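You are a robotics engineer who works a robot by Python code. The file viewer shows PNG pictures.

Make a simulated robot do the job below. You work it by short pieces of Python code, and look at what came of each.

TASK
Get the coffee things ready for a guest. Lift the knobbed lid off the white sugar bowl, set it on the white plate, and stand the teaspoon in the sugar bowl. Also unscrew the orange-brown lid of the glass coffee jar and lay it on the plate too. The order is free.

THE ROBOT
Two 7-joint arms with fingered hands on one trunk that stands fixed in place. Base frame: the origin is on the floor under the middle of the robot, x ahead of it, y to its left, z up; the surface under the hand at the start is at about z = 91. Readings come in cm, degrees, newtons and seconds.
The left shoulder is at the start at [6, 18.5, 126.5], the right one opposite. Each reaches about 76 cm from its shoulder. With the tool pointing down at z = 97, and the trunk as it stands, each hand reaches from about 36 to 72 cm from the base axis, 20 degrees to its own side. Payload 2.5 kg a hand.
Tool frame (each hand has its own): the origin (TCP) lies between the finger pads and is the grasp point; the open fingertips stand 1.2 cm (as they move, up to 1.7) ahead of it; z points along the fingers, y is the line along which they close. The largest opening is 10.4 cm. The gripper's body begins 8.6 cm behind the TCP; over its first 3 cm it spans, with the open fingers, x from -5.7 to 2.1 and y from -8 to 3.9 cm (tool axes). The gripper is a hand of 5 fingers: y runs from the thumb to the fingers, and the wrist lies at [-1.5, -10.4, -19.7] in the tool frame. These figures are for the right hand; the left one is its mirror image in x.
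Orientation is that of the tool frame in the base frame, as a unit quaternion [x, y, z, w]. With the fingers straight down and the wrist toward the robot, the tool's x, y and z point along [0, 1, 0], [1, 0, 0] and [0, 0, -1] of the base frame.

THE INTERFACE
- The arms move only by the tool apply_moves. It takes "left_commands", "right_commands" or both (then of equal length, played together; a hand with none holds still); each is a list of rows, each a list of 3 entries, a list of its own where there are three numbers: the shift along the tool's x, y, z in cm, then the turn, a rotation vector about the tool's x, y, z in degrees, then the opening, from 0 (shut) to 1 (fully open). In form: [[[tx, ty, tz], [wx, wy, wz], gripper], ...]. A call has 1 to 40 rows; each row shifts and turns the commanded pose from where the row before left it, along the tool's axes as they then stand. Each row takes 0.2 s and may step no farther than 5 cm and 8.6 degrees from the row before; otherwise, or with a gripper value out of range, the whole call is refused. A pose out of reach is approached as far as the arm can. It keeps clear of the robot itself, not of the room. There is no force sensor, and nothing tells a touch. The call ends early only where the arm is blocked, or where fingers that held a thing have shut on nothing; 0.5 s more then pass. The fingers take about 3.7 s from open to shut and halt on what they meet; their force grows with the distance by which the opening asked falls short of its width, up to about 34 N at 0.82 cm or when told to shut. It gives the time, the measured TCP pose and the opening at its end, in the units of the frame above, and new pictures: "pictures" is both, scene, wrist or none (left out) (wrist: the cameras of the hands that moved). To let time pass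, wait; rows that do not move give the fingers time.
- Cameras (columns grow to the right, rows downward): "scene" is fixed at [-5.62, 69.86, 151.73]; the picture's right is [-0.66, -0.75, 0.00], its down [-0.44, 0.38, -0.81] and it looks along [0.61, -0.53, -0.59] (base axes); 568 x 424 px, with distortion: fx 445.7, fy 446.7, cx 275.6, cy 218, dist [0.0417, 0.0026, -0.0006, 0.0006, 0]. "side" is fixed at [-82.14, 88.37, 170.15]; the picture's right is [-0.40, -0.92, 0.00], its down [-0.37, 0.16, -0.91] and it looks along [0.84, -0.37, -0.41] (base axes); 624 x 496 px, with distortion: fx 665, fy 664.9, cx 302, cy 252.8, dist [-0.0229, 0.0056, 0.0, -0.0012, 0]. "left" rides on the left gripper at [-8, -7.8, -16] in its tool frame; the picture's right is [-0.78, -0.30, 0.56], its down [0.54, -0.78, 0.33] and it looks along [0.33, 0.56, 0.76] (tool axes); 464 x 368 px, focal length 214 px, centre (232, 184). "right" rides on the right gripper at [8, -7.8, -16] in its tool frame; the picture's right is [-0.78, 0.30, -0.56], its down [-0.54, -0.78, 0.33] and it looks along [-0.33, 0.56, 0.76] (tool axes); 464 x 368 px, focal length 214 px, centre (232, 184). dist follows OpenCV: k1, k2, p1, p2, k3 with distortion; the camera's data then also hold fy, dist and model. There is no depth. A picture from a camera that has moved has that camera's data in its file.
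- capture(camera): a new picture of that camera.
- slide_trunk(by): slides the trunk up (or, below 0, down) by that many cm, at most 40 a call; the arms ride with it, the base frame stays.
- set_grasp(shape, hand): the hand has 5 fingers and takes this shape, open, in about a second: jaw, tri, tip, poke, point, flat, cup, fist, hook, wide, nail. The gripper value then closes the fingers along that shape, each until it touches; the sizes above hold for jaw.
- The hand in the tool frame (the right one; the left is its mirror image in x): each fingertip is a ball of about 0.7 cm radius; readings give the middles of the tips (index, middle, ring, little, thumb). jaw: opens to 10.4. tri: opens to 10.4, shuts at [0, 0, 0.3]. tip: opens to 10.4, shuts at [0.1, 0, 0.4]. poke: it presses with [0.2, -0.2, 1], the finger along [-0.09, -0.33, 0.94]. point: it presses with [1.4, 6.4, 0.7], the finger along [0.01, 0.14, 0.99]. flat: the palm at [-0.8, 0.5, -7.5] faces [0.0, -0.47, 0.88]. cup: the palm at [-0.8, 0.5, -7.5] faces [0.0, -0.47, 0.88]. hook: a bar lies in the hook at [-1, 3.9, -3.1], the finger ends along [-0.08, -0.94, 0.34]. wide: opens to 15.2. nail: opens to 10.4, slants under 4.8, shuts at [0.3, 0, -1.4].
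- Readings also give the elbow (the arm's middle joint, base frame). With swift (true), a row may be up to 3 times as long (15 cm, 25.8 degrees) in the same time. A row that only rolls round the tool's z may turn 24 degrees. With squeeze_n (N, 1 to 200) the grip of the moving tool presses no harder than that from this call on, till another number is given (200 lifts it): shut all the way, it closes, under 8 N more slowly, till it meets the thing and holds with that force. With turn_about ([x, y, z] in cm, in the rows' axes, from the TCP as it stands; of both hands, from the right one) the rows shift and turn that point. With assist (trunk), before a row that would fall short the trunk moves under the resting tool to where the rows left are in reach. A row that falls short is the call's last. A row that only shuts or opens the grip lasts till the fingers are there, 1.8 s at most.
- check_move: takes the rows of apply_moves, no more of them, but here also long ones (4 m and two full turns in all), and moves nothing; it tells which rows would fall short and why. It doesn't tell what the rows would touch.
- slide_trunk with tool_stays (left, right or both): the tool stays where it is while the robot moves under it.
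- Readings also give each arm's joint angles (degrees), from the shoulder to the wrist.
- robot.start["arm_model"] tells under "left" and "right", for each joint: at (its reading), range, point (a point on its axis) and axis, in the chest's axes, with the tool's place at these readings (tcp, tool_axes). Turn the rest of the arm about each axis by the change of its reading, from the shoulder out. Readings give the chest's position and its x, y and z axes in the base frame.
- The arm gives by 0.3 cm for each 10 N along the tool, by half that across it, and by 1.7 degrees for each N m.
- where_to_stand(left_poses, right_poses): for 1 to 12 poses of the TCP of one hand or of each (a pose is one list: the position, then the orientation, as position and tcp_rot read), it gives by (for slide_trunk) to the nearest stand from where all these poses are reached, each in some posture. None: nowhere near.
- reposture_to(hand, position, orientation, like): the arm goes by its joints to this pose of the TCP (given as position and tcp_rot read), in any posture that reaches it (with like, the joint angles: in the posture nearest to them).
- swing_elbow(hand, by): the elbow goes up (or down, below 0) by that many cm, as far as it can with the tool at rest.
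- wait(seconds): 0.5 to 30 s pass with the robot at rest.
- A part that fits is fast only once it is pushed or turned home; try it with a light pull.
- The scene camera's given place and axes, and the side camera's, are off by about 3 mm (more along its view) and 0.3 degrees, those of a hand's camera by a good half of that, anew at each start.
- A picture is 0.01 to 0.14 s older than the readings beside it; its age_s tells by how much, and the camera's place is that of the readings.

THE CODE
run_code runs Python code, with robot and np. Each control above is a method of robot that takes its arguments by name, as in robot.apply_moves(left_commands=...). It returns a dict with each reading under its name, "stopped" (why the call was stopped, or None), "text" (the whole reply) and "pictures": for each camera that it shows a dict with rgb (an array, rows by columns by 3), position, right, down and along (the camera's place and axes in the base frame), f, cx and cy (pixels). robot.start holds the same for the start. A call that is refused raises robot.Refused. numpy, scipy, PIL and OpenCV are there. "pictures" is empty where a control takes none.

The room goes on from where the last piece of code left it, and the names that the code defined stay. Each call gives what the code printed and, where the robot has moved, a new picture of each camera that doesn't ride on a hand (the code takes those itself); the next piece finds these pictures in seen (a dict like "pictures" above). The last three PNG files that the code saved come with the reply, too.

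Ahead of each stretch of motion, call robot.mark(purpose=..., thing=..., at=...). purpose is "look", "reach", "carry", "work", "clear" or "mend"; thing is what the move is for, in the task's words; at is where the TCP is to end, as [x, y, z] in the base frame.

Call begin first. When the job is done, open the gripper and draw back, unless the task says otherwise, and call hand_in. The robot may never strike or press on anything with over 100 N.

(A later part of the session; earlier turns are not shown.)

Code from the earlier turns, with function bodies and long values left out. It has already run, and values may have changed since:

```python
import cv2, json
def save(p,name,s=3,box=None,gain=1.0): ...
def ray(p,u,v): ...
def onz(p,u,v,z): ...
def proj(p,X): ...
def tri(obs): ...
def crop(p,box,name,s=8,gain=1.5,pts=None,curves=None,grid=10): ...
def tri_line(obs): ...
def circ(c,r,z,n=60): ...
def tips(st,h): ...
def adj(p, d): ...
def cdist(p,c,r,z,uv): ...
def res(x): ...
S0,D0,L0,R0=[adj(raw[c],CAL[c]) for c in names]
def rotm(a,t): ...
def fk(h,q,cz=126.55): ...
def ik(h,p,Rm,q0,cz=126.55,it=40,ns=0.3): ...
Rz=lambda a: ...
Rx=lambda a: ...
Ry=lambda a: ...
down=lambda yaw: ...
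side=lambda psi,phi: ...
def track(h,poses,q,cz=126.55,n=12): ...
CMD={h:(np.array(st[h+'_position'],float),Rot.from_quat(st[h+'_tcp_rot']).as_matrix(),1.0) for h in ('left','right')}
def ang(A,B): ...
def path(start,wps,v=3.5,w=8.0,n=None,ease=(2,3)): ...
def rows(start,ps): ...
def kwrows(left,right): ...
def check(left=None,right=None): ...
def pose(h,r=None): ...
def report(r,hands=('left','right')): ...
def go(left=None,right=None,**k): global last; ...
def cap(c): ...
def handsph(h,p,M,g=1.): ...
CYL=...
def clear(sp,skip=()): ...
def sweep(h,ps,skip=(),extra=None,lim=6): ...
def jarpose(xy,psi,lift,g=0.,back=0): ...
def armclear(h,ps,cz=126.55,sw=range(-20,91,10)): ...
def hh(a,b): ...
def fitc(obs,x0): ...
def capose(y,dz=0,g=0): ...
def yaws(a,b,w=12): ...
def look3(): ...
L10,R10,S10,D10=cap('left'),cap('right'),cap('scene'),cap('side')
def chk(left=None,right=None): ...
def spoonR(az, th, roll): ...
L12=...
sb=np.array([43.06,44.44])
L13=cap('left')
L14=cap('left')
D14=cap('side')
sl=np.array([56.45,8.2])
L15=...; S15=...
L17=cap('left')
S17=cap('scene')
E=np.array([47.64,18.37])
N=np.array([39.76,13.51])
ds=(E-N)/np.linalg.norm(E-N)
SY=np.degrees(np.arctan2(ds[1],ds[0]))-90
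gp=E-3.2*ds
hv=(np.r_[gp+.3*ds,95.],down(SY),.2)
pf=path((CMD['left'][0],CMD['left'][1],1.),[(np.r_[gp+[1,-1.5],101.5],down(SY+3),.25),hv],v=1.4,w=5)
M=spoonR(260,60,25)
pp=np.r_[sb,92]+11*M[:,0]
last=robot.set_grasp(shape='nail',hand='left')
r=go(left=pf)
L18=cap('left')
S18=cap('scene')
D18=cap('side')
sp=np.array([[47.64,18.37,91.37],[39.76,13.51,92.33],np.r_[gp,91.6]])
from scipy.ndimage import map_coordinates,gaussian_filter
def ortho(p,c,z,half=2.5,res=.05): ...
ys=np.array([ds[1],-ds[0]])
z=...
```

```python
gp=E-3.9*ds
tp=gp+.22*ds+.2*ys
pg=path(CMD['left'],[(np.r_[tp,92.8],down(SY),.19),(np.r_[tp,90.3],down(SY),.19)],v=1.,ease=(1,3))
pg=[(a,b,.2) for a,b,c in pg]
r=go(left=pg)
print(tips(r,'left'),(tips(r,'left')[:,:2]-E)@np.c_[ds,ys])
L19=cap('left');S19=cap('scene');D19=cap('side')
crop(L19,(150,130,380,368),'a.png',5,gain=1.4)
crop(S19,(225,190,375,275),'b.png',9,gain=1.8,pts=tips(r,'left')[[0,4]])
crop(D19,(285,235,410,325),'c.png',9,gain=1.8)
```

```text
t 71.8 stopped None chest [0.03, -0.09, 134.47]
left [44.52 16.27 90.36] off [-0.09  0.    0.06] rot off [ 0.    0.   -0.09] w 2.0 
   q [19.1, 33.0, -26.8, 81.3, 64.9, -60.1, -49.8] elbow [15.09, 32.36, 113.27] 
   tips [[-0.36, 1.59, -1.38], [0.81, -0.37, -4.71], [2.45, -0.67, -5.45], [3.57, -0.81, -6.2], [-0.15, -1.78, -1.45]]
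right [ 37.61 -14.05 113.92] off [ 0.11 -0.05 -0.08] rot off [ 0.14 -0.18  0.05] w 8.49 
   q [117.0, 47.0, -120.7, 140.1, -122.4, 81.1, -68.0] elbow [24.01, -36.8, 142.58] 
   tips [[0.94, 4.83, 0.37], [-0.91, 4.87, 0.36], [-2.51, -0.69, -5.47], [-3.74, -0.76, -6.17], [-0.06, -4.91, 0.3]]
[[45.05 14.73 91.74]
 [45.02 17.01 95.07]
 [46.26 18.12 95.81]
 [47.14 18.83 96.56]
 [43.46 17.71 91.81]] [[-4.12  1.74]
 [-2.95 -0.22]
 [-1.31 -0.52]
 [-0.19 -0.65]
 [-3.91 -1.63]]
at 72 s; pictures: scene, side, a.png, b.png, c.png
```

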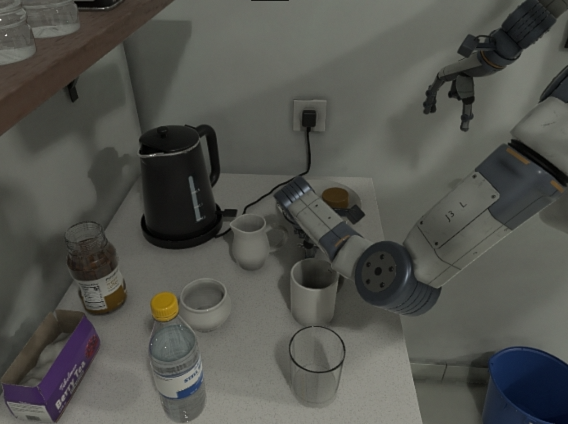

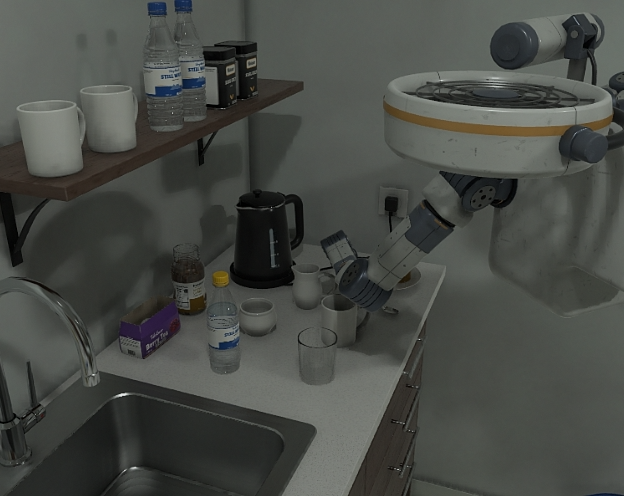

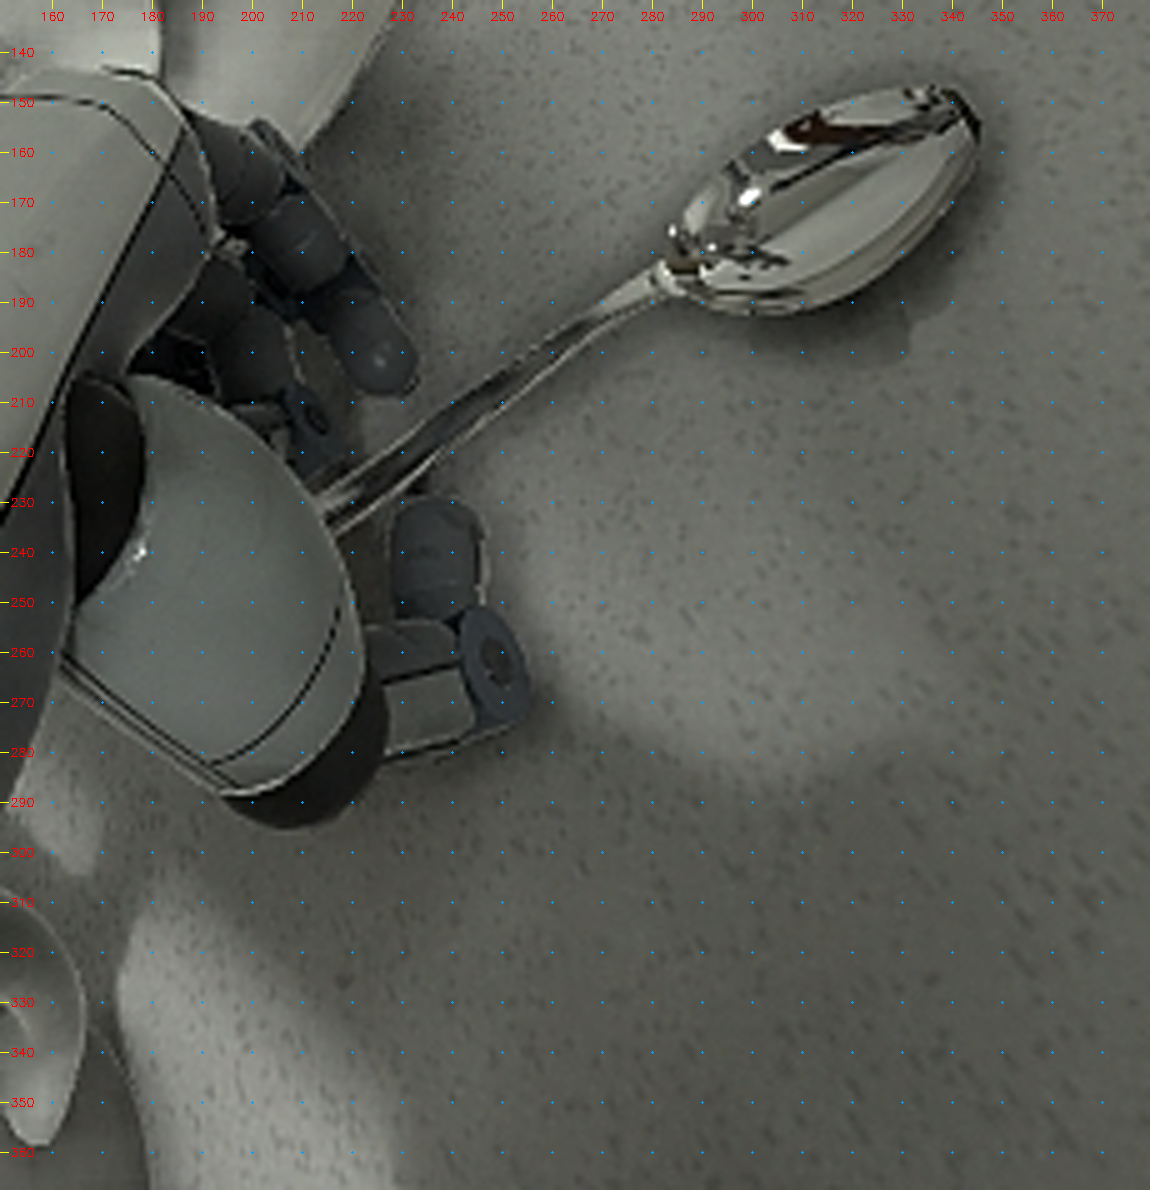

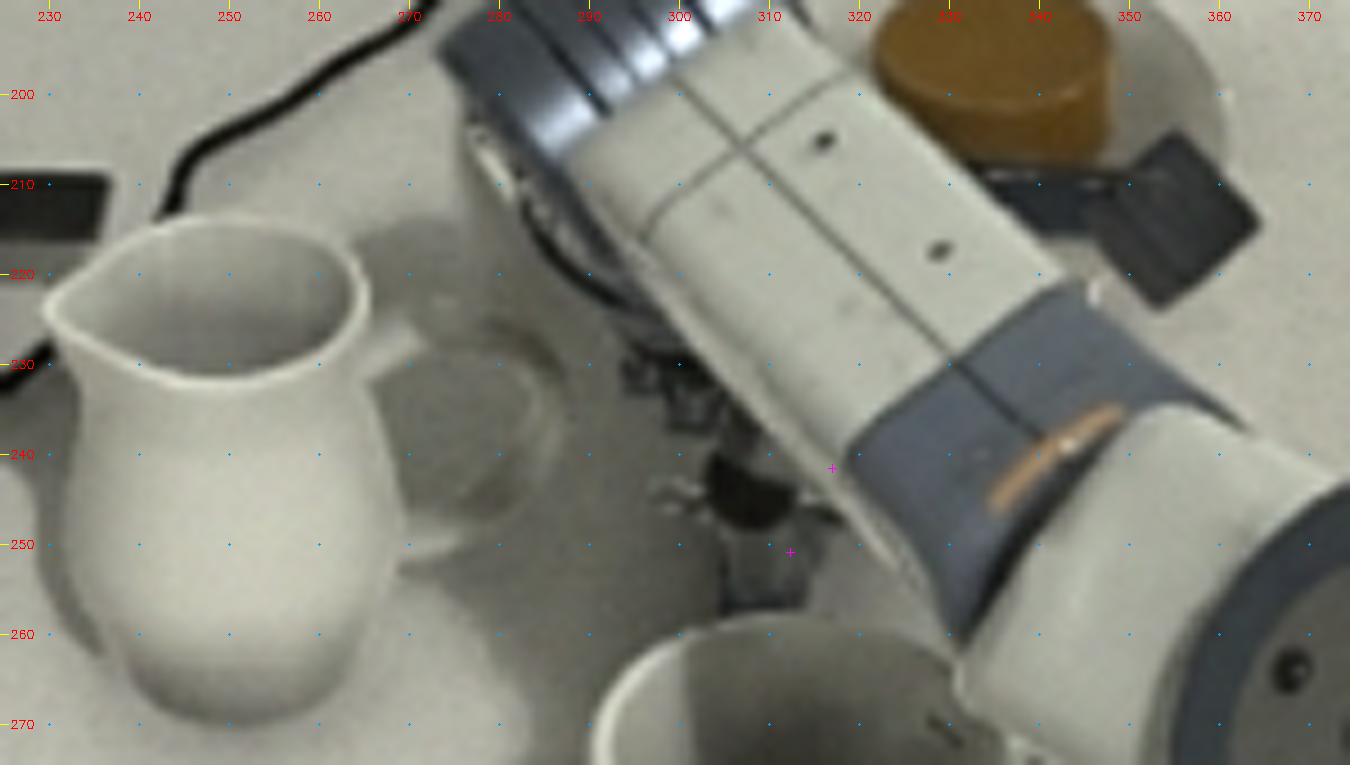

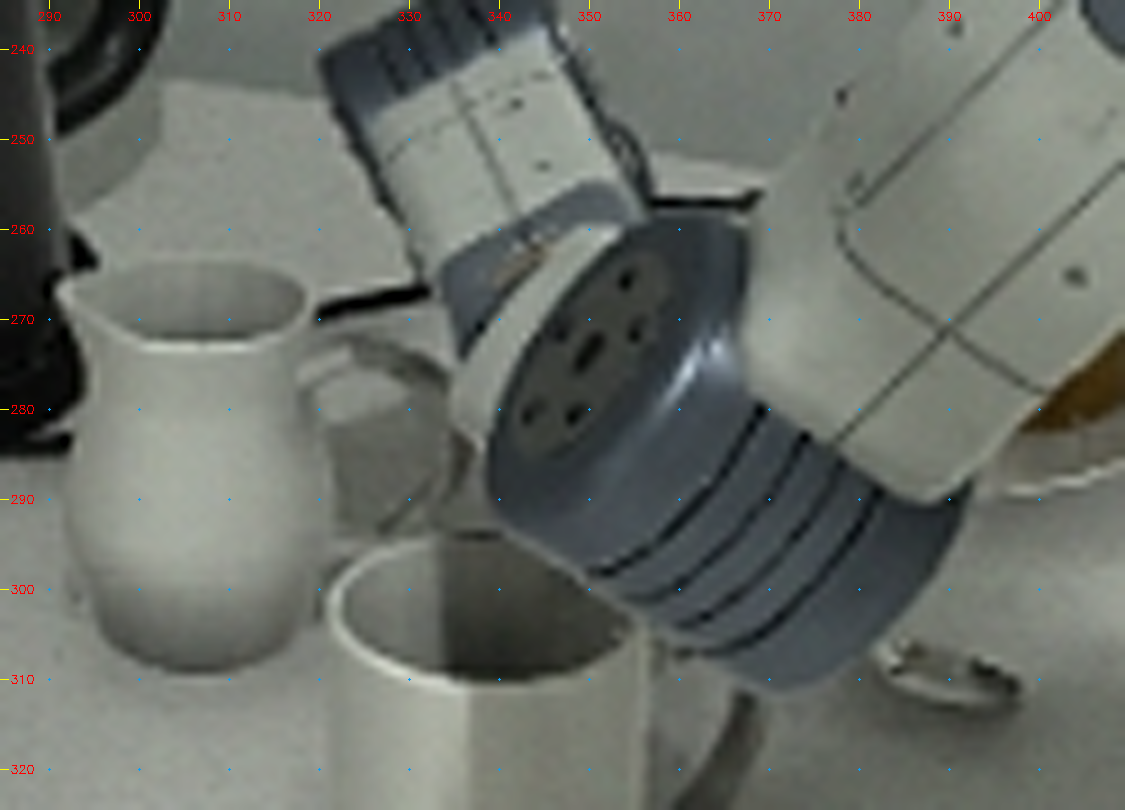

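```python
r=go(left=[(CMD['left'][0],CMD['left'][1],0.)],squeeze_n=5)
print(tips(r,'left')[[0,4]],(tips(r,'left')[[0,4],:2]-E)@np.c_[ds,ys])
L20=cap('left')
crop(L20,(180,130,370,300),'a.png',6,gain=1.5)
```

```text
t 73.5 stopped None chest [0.04, -0.08, 134.47]
left [44.49 16.29 90.33] off [-0.12  0.02  0.03] rot off [-0.03  0.11 -0.09] w 0.34 
   q [19.1, 33.0, -26.9, 81.3, 64.9, -60.1, -49.8] elbow [15.34, 32.75, 113.29] 
   tips [[-0.38, 0.6, -1.57], [0.86, -0.37, -5.26], [2.43, -0.68, -6.0], [3.58, -0.71, -6.57], [-0.28, -1.17, -1.54]]
right [ 37.62 -14.04 113.92] off [ 0.12 -0.04 -0.08] rot off [ 0.14 -0.18  0.05] w 8.49 
   q [117.0, 47.0, -120.6, 140.1, -122.4, 81.1, -68.0] elbow [24.01, -36.8, 142.58] 
   tips [[0.94, 4.83, 0.37], [-0.91, 4.87, 0.36], [-2.51, -0.69, -5.47], [-3.74, -0.76, -6.17], [-0.06, -4.91, 0.3]]
[[44.48 15.58 91.9 ]
 [43.64 17.14 91.87]] [[-4.15  0.72]
 [-4.05 -1.05]]
at 73 s; pictures: scene, side, a.png
```

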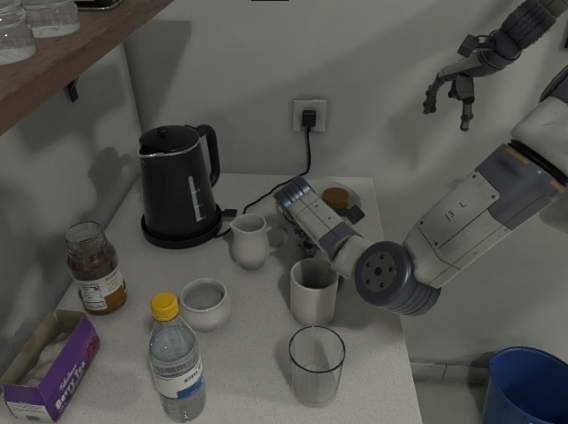

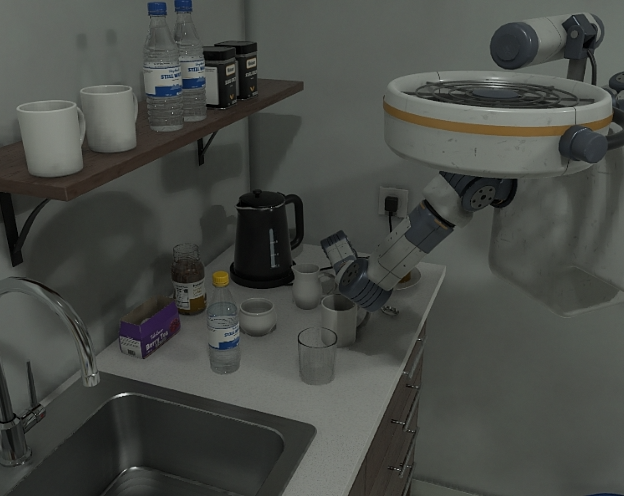

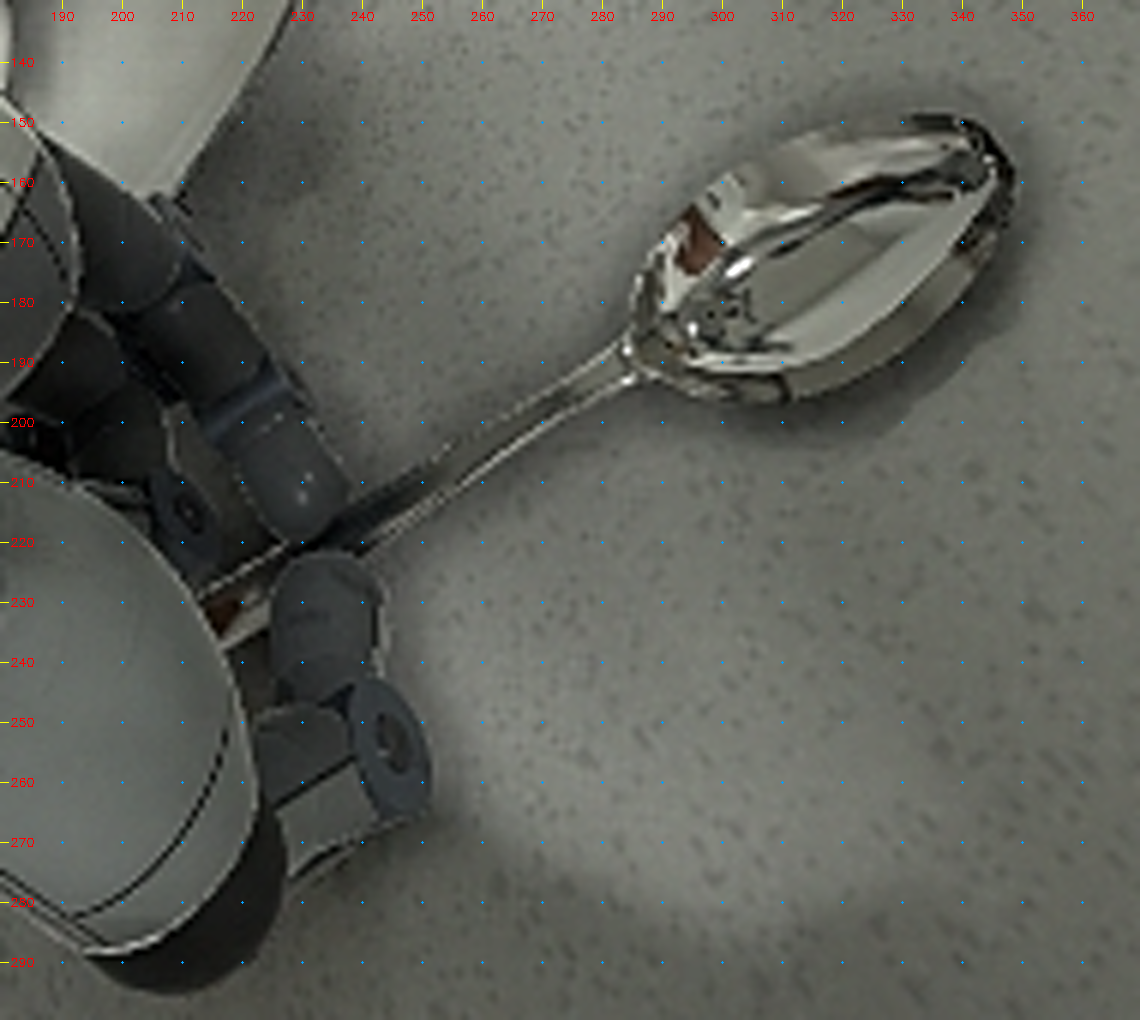

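```python
robot.mark(purpose='carry',thing='teaspoon',at=[44.,49.,100.])
c0=CMD['left']
r=go(left=[(c0[0]+[0,0,d],c0[1],0.) for d in (.5,1.3,2.1,2.9,3.5)])
L21=cap('left');S21=cap('scene');D21=cap('side')
crop(L21,(180,130,370,300),'a.png',6,gain=1.5)
crop(S21,(225,190,385,275),'b.png',8,gain=1.8,pts=tips(r,'left')[[0,4]])
crop(D21,(325,255,420,325),'c.png',10,gain=1.8)
```

```text
t 75.0 stopped None chest [0.05, -0.08, 134.47]
left [44.38 16.43 93.85] off [-0.23  0.16  0.05] rot off [ 0.    0.   -0.09] w 0.05 
   q [20.0, 35.6, -25.9, 87.8, 64.9, -64.2, -44.4] elbow [15.49, 33.38, 114.19] 
   tips [[-0.41, 0.48, -1.34], [0.77, -0.36, -5.76], [2.52, -0.53, -6.46], [3.65, -0.59, -6.85], [-0.35, -1.26, -1.48]]
right [ 37.62 -14.04 113.92] off [ 0.12 -0.04 -0.08] rot off [ 0.14 -0.18  0.05] w 8.49 
   q [117.0, 47.0, -120.6, 140.1, -122.4, 81.1, -68.0] elbow [24.01, -36.8, 142.58] 
   tips [[0.94, 4.83, 0.37], [-0.91, 4.87, 0.36], [-2.51, -0.69, -5.47], [-3.74, -0.76, -6.17], [-0.06, -4.91, 0.3]]
at 75 s; pictures: scene, side, a.png, b.png, c.png
```

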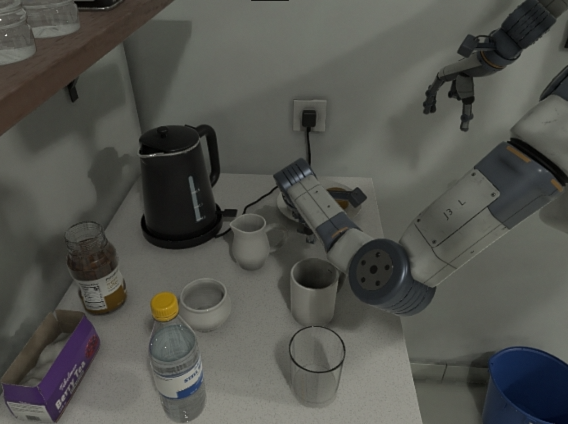

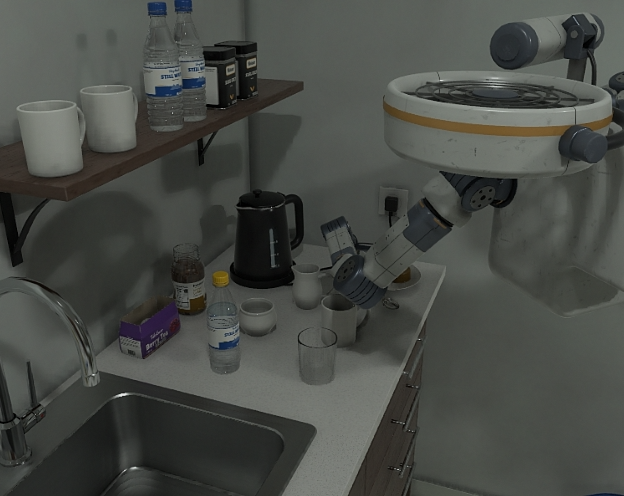

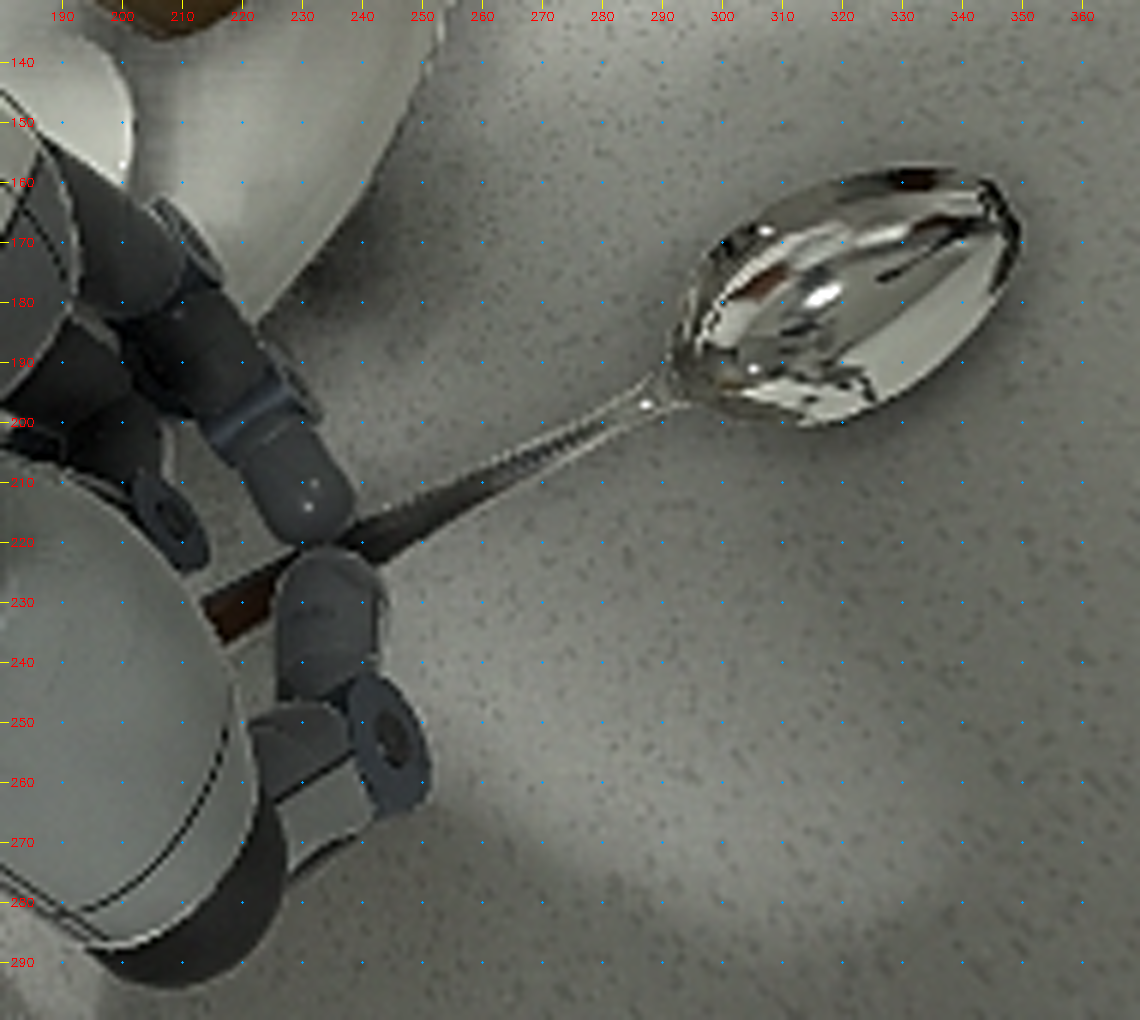

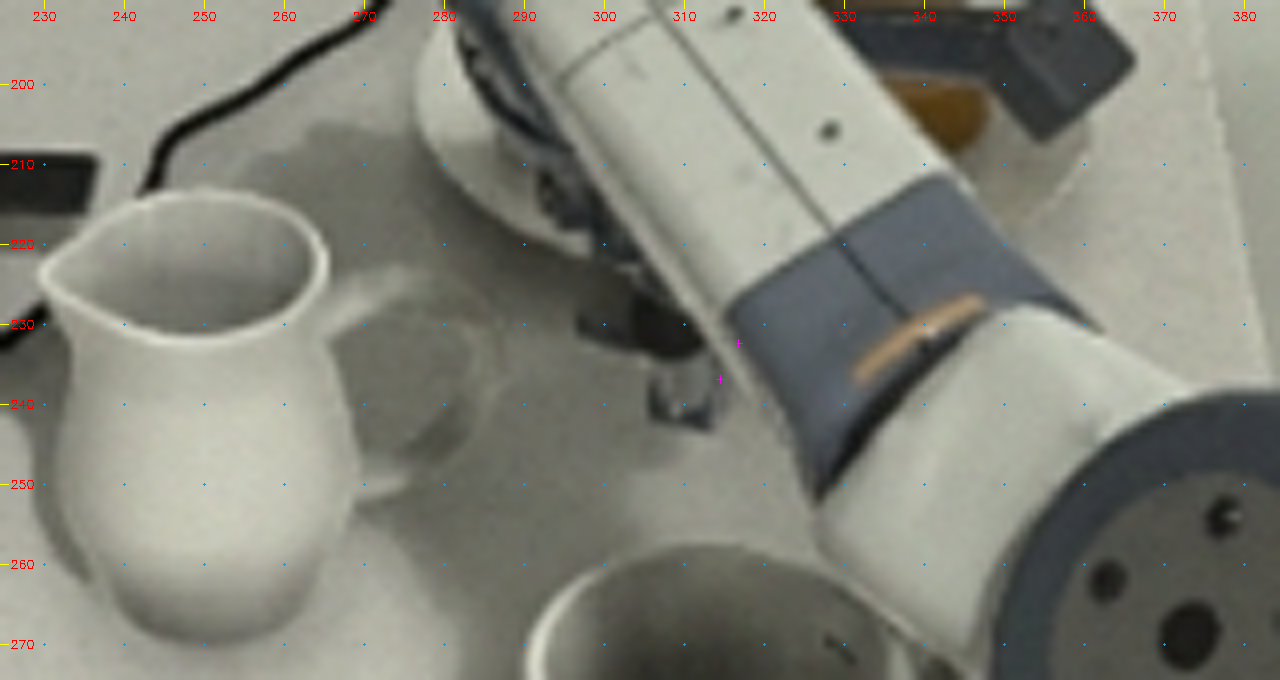

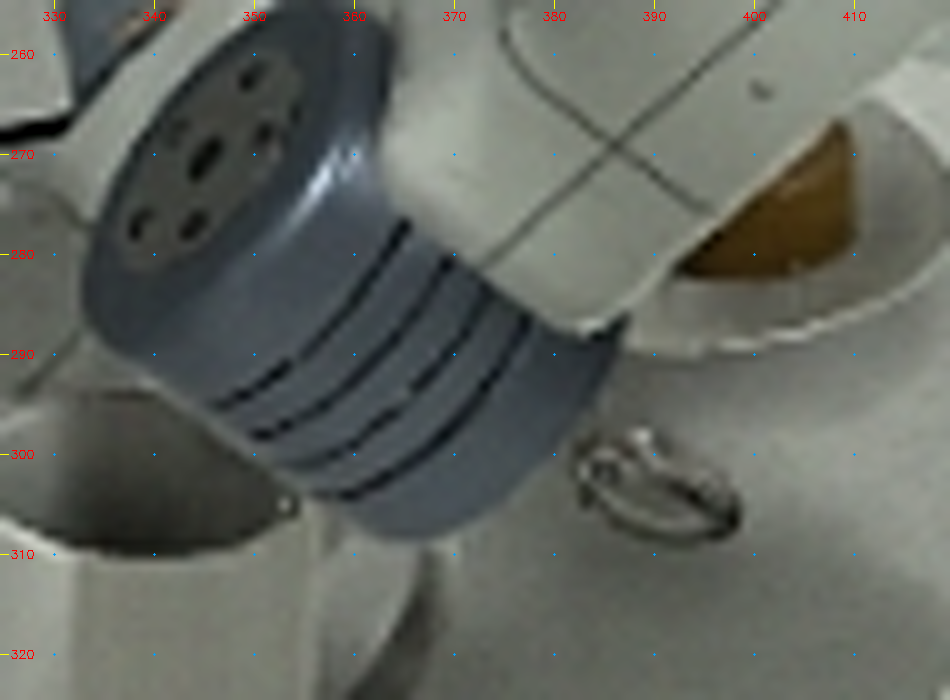

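```python
p,M=pose('left')
X,e=tri([(L21,348.5,163),(D21,398.5,306.5)]);print(X,e,M.T@(X-p))
X,e=tri([(L21,321,179),(D21,390.3,303.3)]);print(X,e,M.T@(X-p))
pin=tips(last,'left')[[0,4]].mean(0);print(pin)
def onsph(c,u,v,o_,R_):
    o,d=ray(c,u,v);b=(o_-o)@d;h=np.sqrt(max(0,R_**2-np.linalg.norm(o+b*d-o_)**2));return o+(b-h)*d,o+(b+h)*d
print(onsph(L21,348.5,163,pin,9.85),onsph(S21,296.5,229.7,pin,4.1))
crop(L21,(205,190,265,255),'a.png',14,gain=2.2)
crop(L20,(205,190,265,255),'b.png',14,gain=2.2)
R21=cap('right');crop(R21,(0,0,464,368),'c.png',2,gain=1.5,grid=40)
```

```text
[35.68 11.35 93.69] [array([-0.1,  0.2]), array([ 0., -0.])] [-10.07  -0.23   0.16]
[37.49 12.56 93.92] [array([-0. ,  0.1]), array([-0.,  0.])] [-7.9  -0.31 -0.07]
[43.85 16.56 95.26]
(array([35.09, 13.6 , 98.63]), array([35.68, 11.31, 93.62])) (array([46.7 , 19.32, 96.31]), array([47.32, 18.72, 95.65]))
at 75 s; pictures: a.png, b.png, c.png
```

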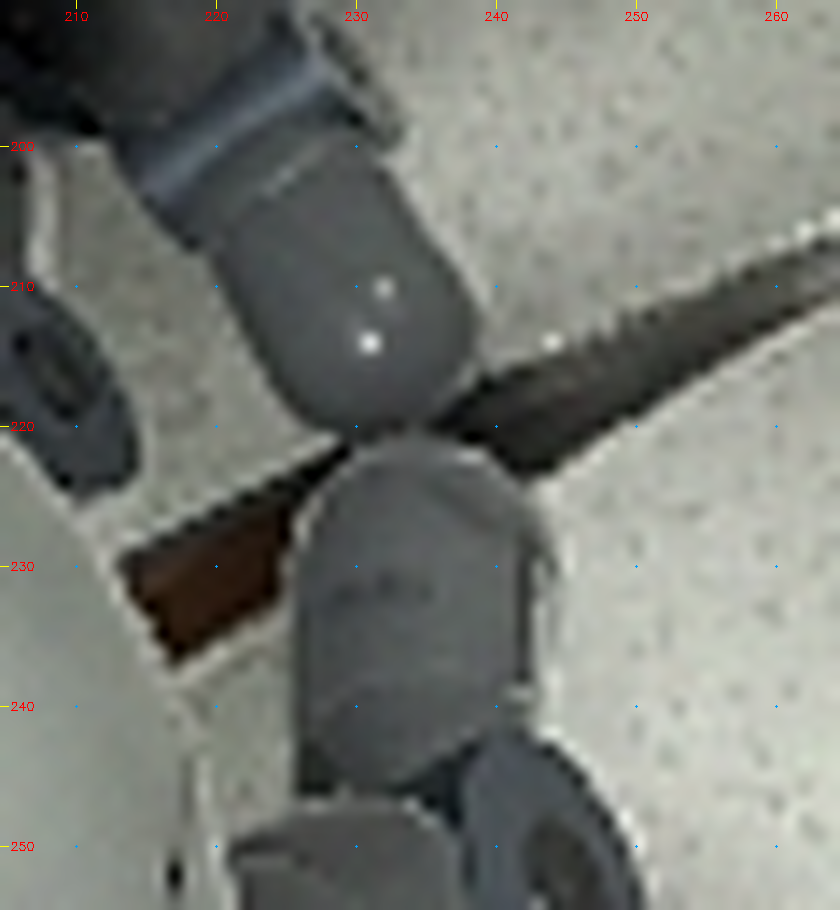

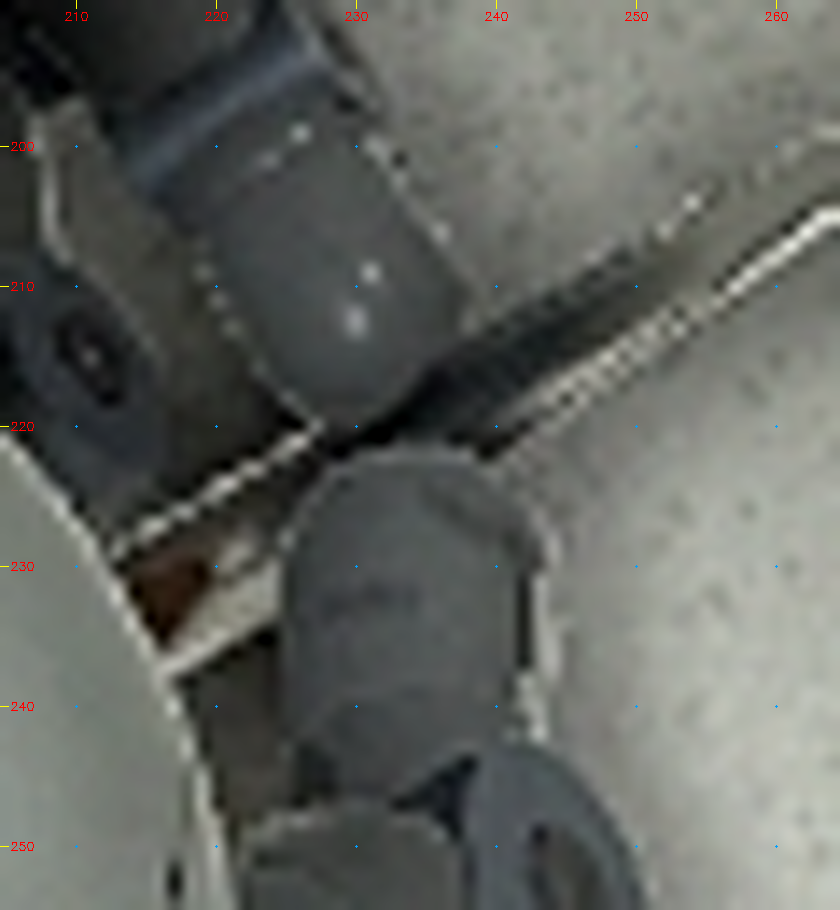

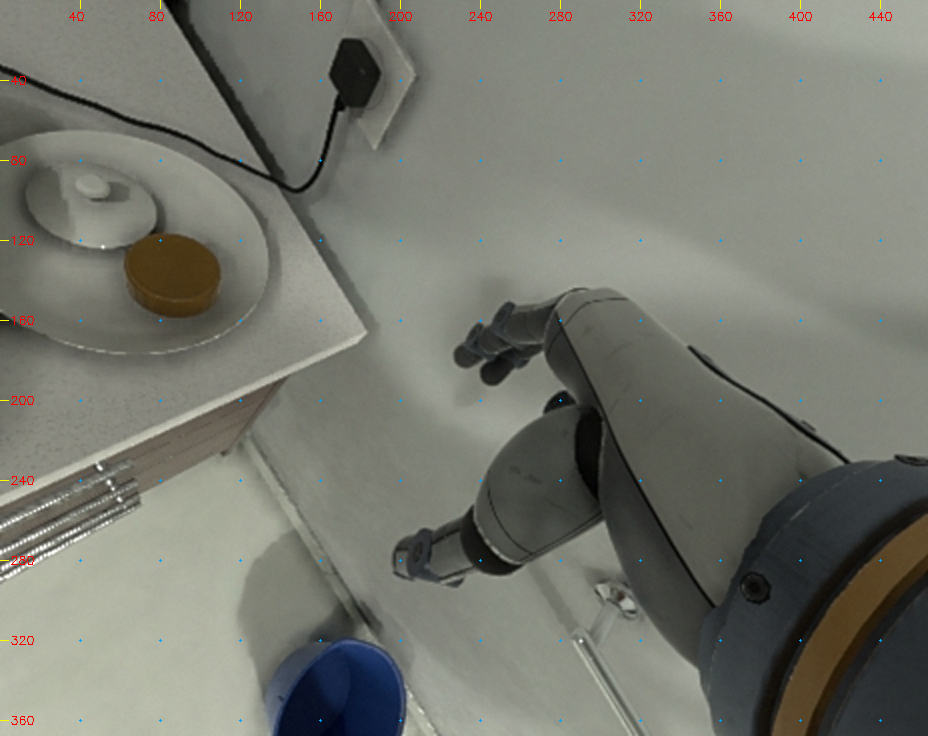

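```python
rim=fitc([(S15,[(180.7,297),(205.5,278.2),(225.3,291),(200,310.5),(215,306),(187,307),(190,282.5)]),(L14,[(304.8,236),(280,269.3),(296,261.5),(295,215)]),(D14,[(240,306),(272.8,306),(256,313.3)])],[43,44.4,3.6,97.4])
TIP=np.array([-10.07,-.23,.16]);PIN=np.array([-.38,-.39,-1.2])
SS=np.array([np.r_[PIN+(TIP-PIN)*t,1.5 if .6<t<.9 else .5] for t in np.linspace(-.42,1,15)])
for az in (255,260,265,270):
  for th in (52,56):
    M=spoonR(az,th,26);pp=np.r_[sb,91.8]-M@TIP;d=M@(TIP-PIN);print(az,th,np.degrees(np.arcsin(d[2]/np.linalg.norm(d))).round(1),np.degrees(np.arctan2(d[1],d[0])).round(),pp,pp+M@[-8,-7.8,-16]);sweep('left',[(pp,M,.2)])
MS=spoonR(262,54,26)
tipat=lambda X,M:(np.array(X,float)-M@TIP,M,0.)
c0=CMD['left']
ph=path(c0,[(c0[0]+[-.3,0,5],spoonR(213,4,0),0),tipat([38,17,103.5],spoonR(232,28,12)),tipat([41,32,104.5],spoonR(254,48,22)),tipat(np.r_[sb+[-.2,-1.5],102.5],MS),tipat(np.r_[sb,99],MS)],v=2.2,w=4,ease=(3,3))
sweep('left',ph,extra=SS);armclear('left',ph,134.5)
print([round(float(np.linalg.norm(p+M@[1.5,-10.4,-19.7]-[6,18.5,134.5])),1) for p,M,g in ph])
chk(ph+[tipat(np.r_[sb,91.8],MS)]);armclear('left',[tipat(np.r_[sb,91.8],MS)],134.5)
```

```text
[42.96 44.51  3.65 97.69] [ 0.02 -0.06 -0.14 -0.06 -0.   -0.01 -0.04  0.05  0.16  0.05  0.07 -0.   -0.13 -0.04]
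255 52 -59.5 -110.0 [44.92 50.32 99.76] [ 40.02  32.02 104.42]
1 rows {'sugar': (1.7, 0), 'jug': (5.0, 0), 'mug': (3.2, 0)}
255 56 -63.5 -111.0 [ 44.78  49.77 100.17] [ 39.8   31.2  103.49]
1 rows {'sugar': (1.6, 0), 'jug': (4.7, 0), 'mug': (2.2, 0)}
260 52 -59.5 -105.0 [44.4  50.46 99.76] [ 41.12  31.8  104.42]
1 rows {'sugar': (1.7, 0), 'jug': (3.9, 0), 'jughandle': (5.8, 0), 'mug': (4.0, 0)}
260 56 -63.5 -106.0 [ 44.3   49.9  100.17] [ 40.97  30.96 103.49]
1 rows {'sugar': (1.6, 0), 'jug': (3.5, 0), 'jughandle': (4.9, 0), 'mug': (3.2, 0), 'jughandle2': (5.9, 0)}
265 52 -59.5 -100.0 [43.87 50.56 99.76] [ 42.22  31.68 104.42]
1 rows {'sugar': (1.7, 0), 'jug': (2.9, 0), 'jughandle': (5.1, 0), 'mug': (4.9, 0)}
265 56 -63.5 -101.0 [ 43.82  49.99 100.17] [ 42.15  30.83 103.49]
1 rows {'sugar': (1.6, 0), 'jug': (2.3, 0), 'jughandle': (4.0, 0), 'mug': (4.2, 0), 'jughandle2': (5.2, 0)}
270 52 -59.5 -95.0 [43.34 50.61 99.76] [ 43.34  31.65 104.42]
1 rows {'sugar': (1.7, 0), 'jug': (2.1, 0), 'jughandle': (4.5, 0), 'mug': (5.9, 0), 'jughandle2': (5.9, 0)}
270 56 -63.5 -96.0 [ 43.34  50.04 100.17] [ 43.34  30.81 103.49]
1 rows {'sugar': (1.6, 0), 'jug': (1.3, 0), 'jughandle': (3.3, 0), 'mug': (5.4, 0), 'jughandle2': (4.7, 0)}
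30 rows {'sugar': (0.9, 29), 'jug': (4.9, 0), 'jughandle': (3.5, 0), 'mug': (5.3, 19), 'plate': (3.1, 0), 'jughandle2': (3.0, 0), 'counter': (1.8, 0)}
arm {}
[40.5, 39.6, 38.2, 36.3, 34.4, 33.0, 31.8, 30.8, 30.0, 29.3, 28.8, 28.5, 28.3, 28.2, 28.3, 28.4, 28.7, 29.0, 29.5, 30.1, 30.9, 31.9, 33.1, 34.5, 35.9, 37.3, 38.7, 39.5, 40.0, 40.3]
every row is in reach
arm {}
at 75 s; pictures: scene, side
```

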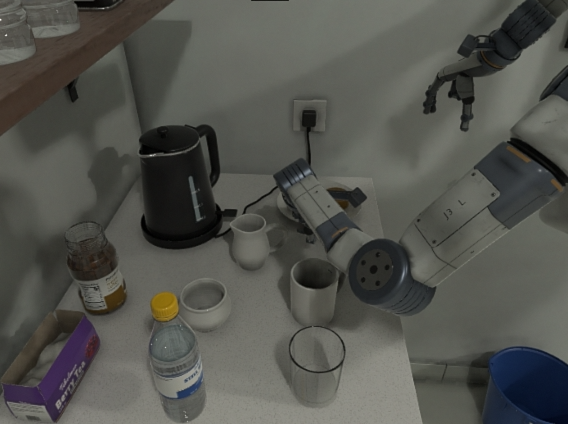

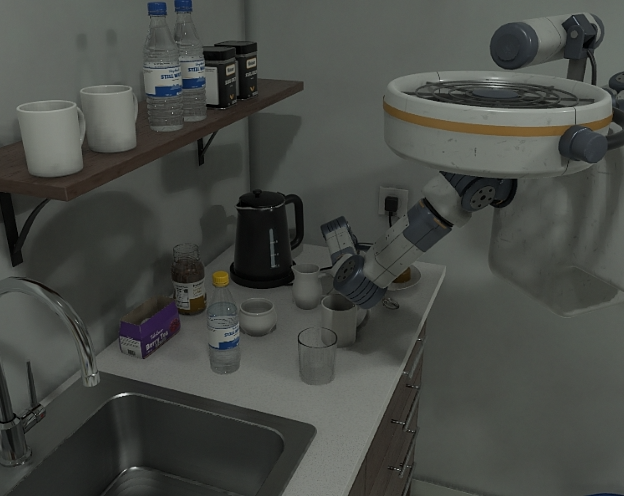

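```python
sb=np.array([43.0,44.48]);MS=spoonR(260,53,26);nd=np.array([-.26,-.966])
ph=path(c0,[(c0[0]+[-.3,0,5],spoonR(213,4,0),0),tipat([38,17,103.5],spoonR(232,28,12)),tipat([40.7,31,104.5],spoonR(253,47,22)),tipat(np.r_[sb+3*nd,102.5],MS),tipat(np.r_[sb+1.5*nd,99.3],MS)],v=2.2,w=4,ease=(3,3))
r=go(left=ph)
L22=cap('left');S22=cap('scene');D22=cap('side')
def showsp(Lc,Sc,Dc):
    p,M=pose('left');pts=np.array([p+M@TIP,p+M@PIN]);cv=[circ(sb,3.65,97.65),circ(sb,2.8,91.7,30)]
    crop(Lc,(180,90,464,300),'a.png',4,gain=1.4,pts=pts,curves=cv)
    crop(Sc,(120,210,260,345),'b.png',8,gain=1.7,pts=pts,curves=cv[:1])
    crop(Dc,(200,230,310,345),'c.png',9,gain=1.7,pts=pts,curves=cv[:1])
showsp(L22,S22,D22)
```

```text
t 81.1 stopped None chest [0.06, -0.08, 134.47]
left [ 43.84  48.97 107.27] off [-0.09  0.05 -0.1 ] rot off [-0.09 -0.02 -0.17] w 0.04 
   q [28.1, 54.6, -30.1, 94.1, 5.9, -90.1, 2.4] elbow [15.07, 39.89, 120.63] 
   tips [[-0.41, 0.48, -1.34], [0.77, -0.36, -5.76], [2.52, -0.53, -6.46], [3.65, -0.59, -6.85], [-0.23, -1.2, -1.51]]
right [ 37.63 -14.04 113.92] off [ 0.13 -0.04 -0.08] rot off [ 0.14 -0.18  0.05] w 8.49 
   q [117.0, 47.1, -120.6, 140.1, -122.4, 81.1, -68.0] elbow [24.01, -36.8, 142.58] 
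   tips [[0.94, 4.83, 0.37], [-0.91, 4.87, 0.36], [-2.51, -0.69, -5.47], [-3.74, -0.76, -6.17], [-0.06, -4.91, 0.3]]
at 81 s; pictures: scene, side, a.png, b.png, c.png
```

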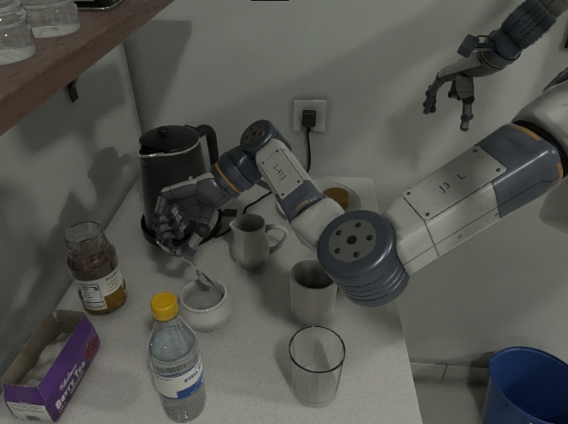

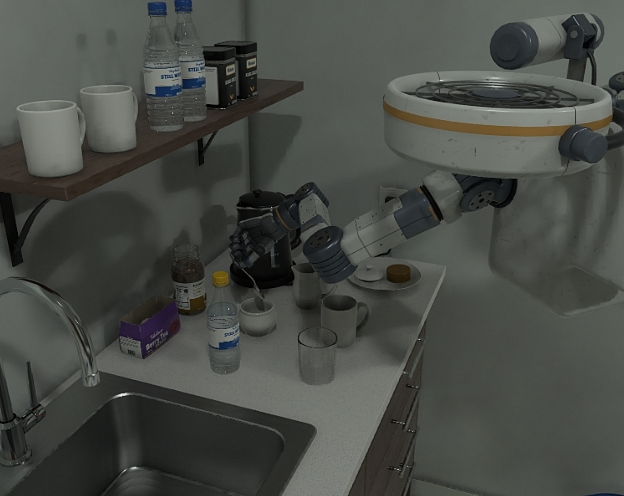

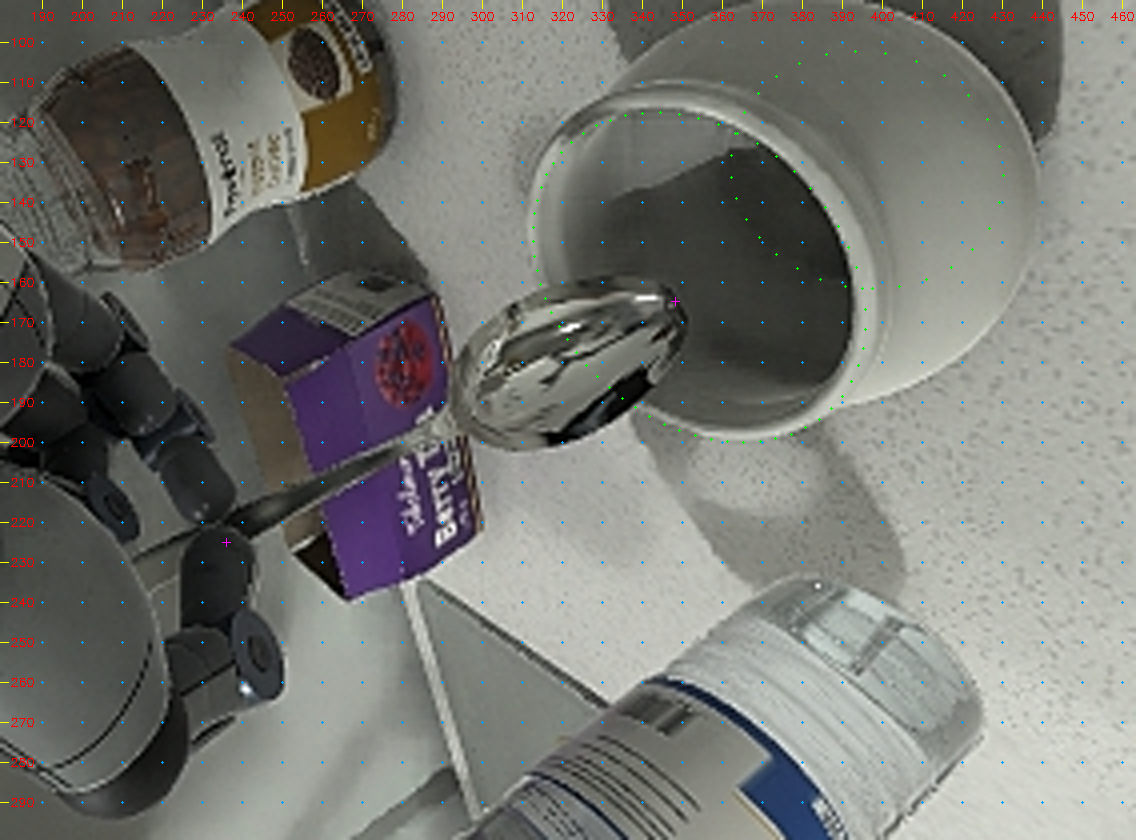

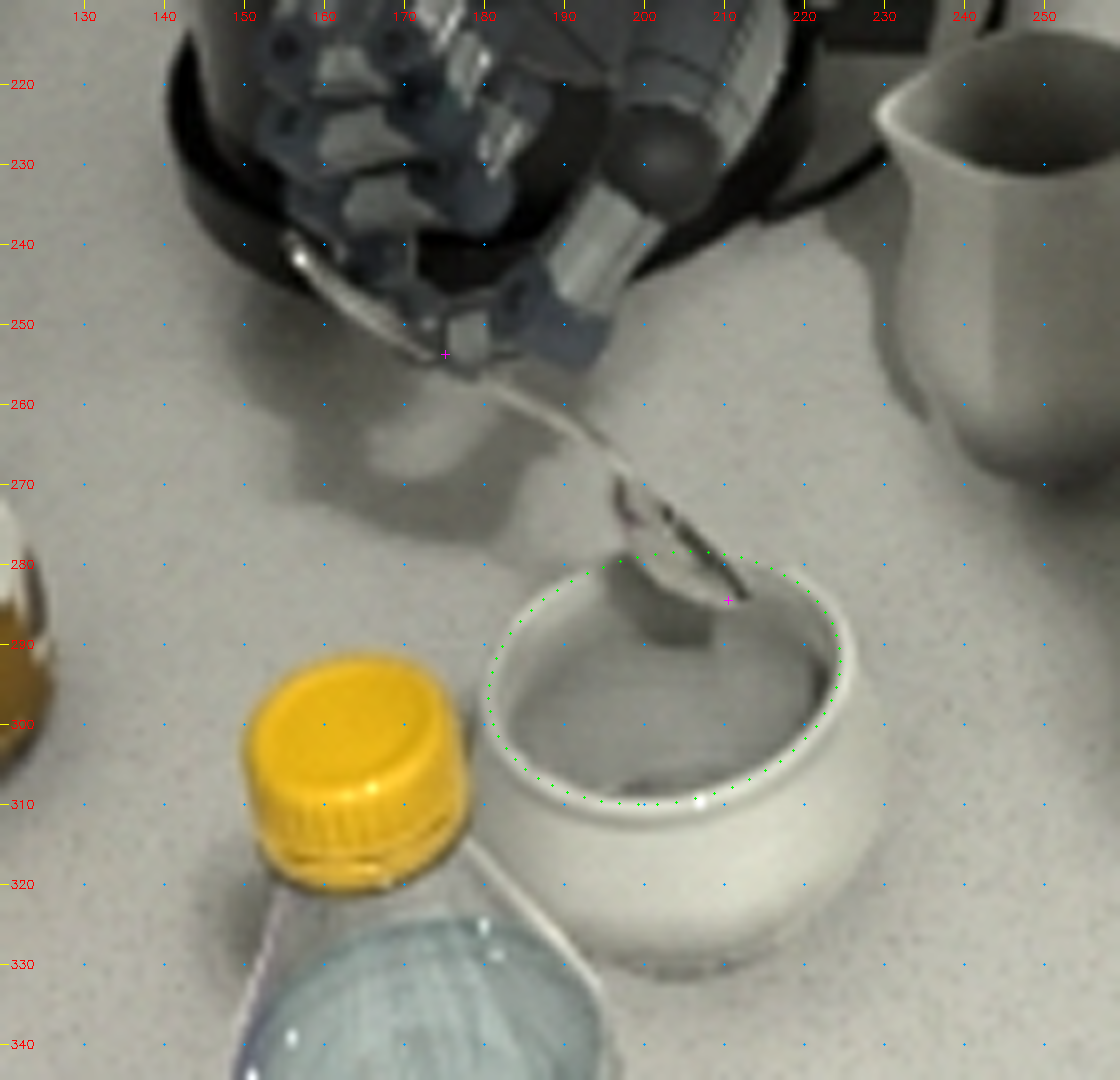

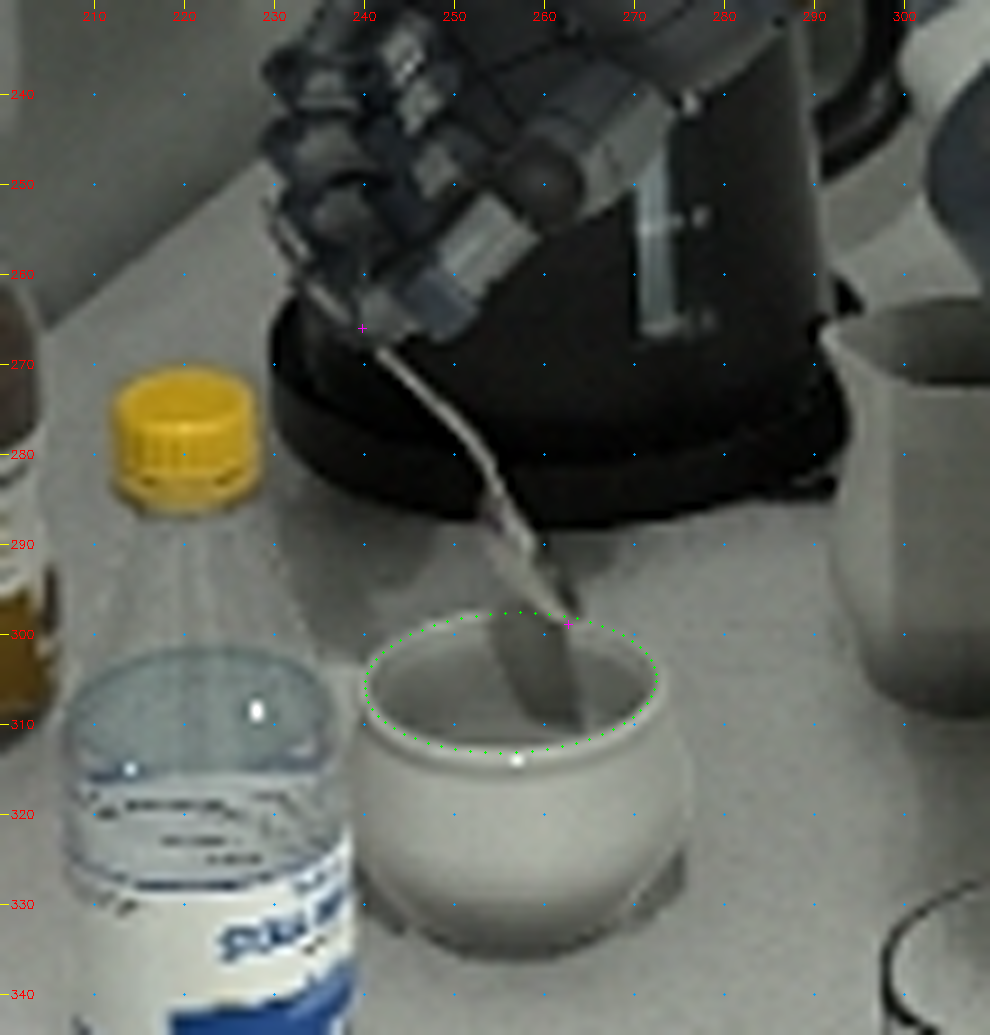

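```python
p,M=pose('left')
X,e=tri([(L22,350.5,165),(D22,263.7,298.5),(S22,213.2,284.2)]);TIP=M.T@(X-p);print(X,e,TIP)
pi_=path(CMD['left'],[tipat(np.r_[sb+1.2*nd,96],MS),tipat(np.r_[sb+.15*nd,91.9],MS)],v=1.1,ease=(2,4))
sweep('left',[(a,b,.1) for a,b,c in pi_])
r=go(left=pi_)
L23=cap('left');S23=cap('scene');D23=cap('side');showsp(L23,S23,D23)
```

```text
[42.33 42.81 99.3 ] [array([0.8, 0.4]), array([0.4, 0.1]), array([-0.8, -0.3])] [-10.17  -0.47  -0.04]
10 rows {'sugar': (1.7, 9), 'jug': (3.8, 9), 'jughandle': (5.7, 9), 'mug': (3.8, 9)}
t 83.4 stopped None chest [0.05, -0.08, 134.47]
left [44.32 50.56 99.75] off [-0.14  0.07 -0.13] rot off [-0.09 -0.02 -0.17] w 0.01 
   q [25.1, 49.5, -32.9, 80.7, 0.3, -77.5, 7.2] elbow [15.44, 38.36, 118.69] 
   tips [[-0.37, 0.53, -1.25], [0.77, -0.36, -5.76], [2.52, -0.53, -6.46], [3.65, -0.59, -6.85], [-0.35, -1.09, -1.51]]
right [ 37.62 -14.04 113.92] off [ 0.12 -0.04 -0.08] rot off [ 0.14 -0.18  0.05] w 8.49 
   q [117.0, 47.0, -120.6, 140.1, -122.4, 81.1, -68.0] elbow [24.01, -36.8, 142.58] 
   tips [[0.94, 4.83, 0.37], [-0.91, 4.87, 0.36], [-2.51, -0.69, -5.47], [-3.74, -0.76, -6.17], [-0.06, -4.91, 0.3]]
at 83 s; pictures: scene, side, a.png, b.png, c.png
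```

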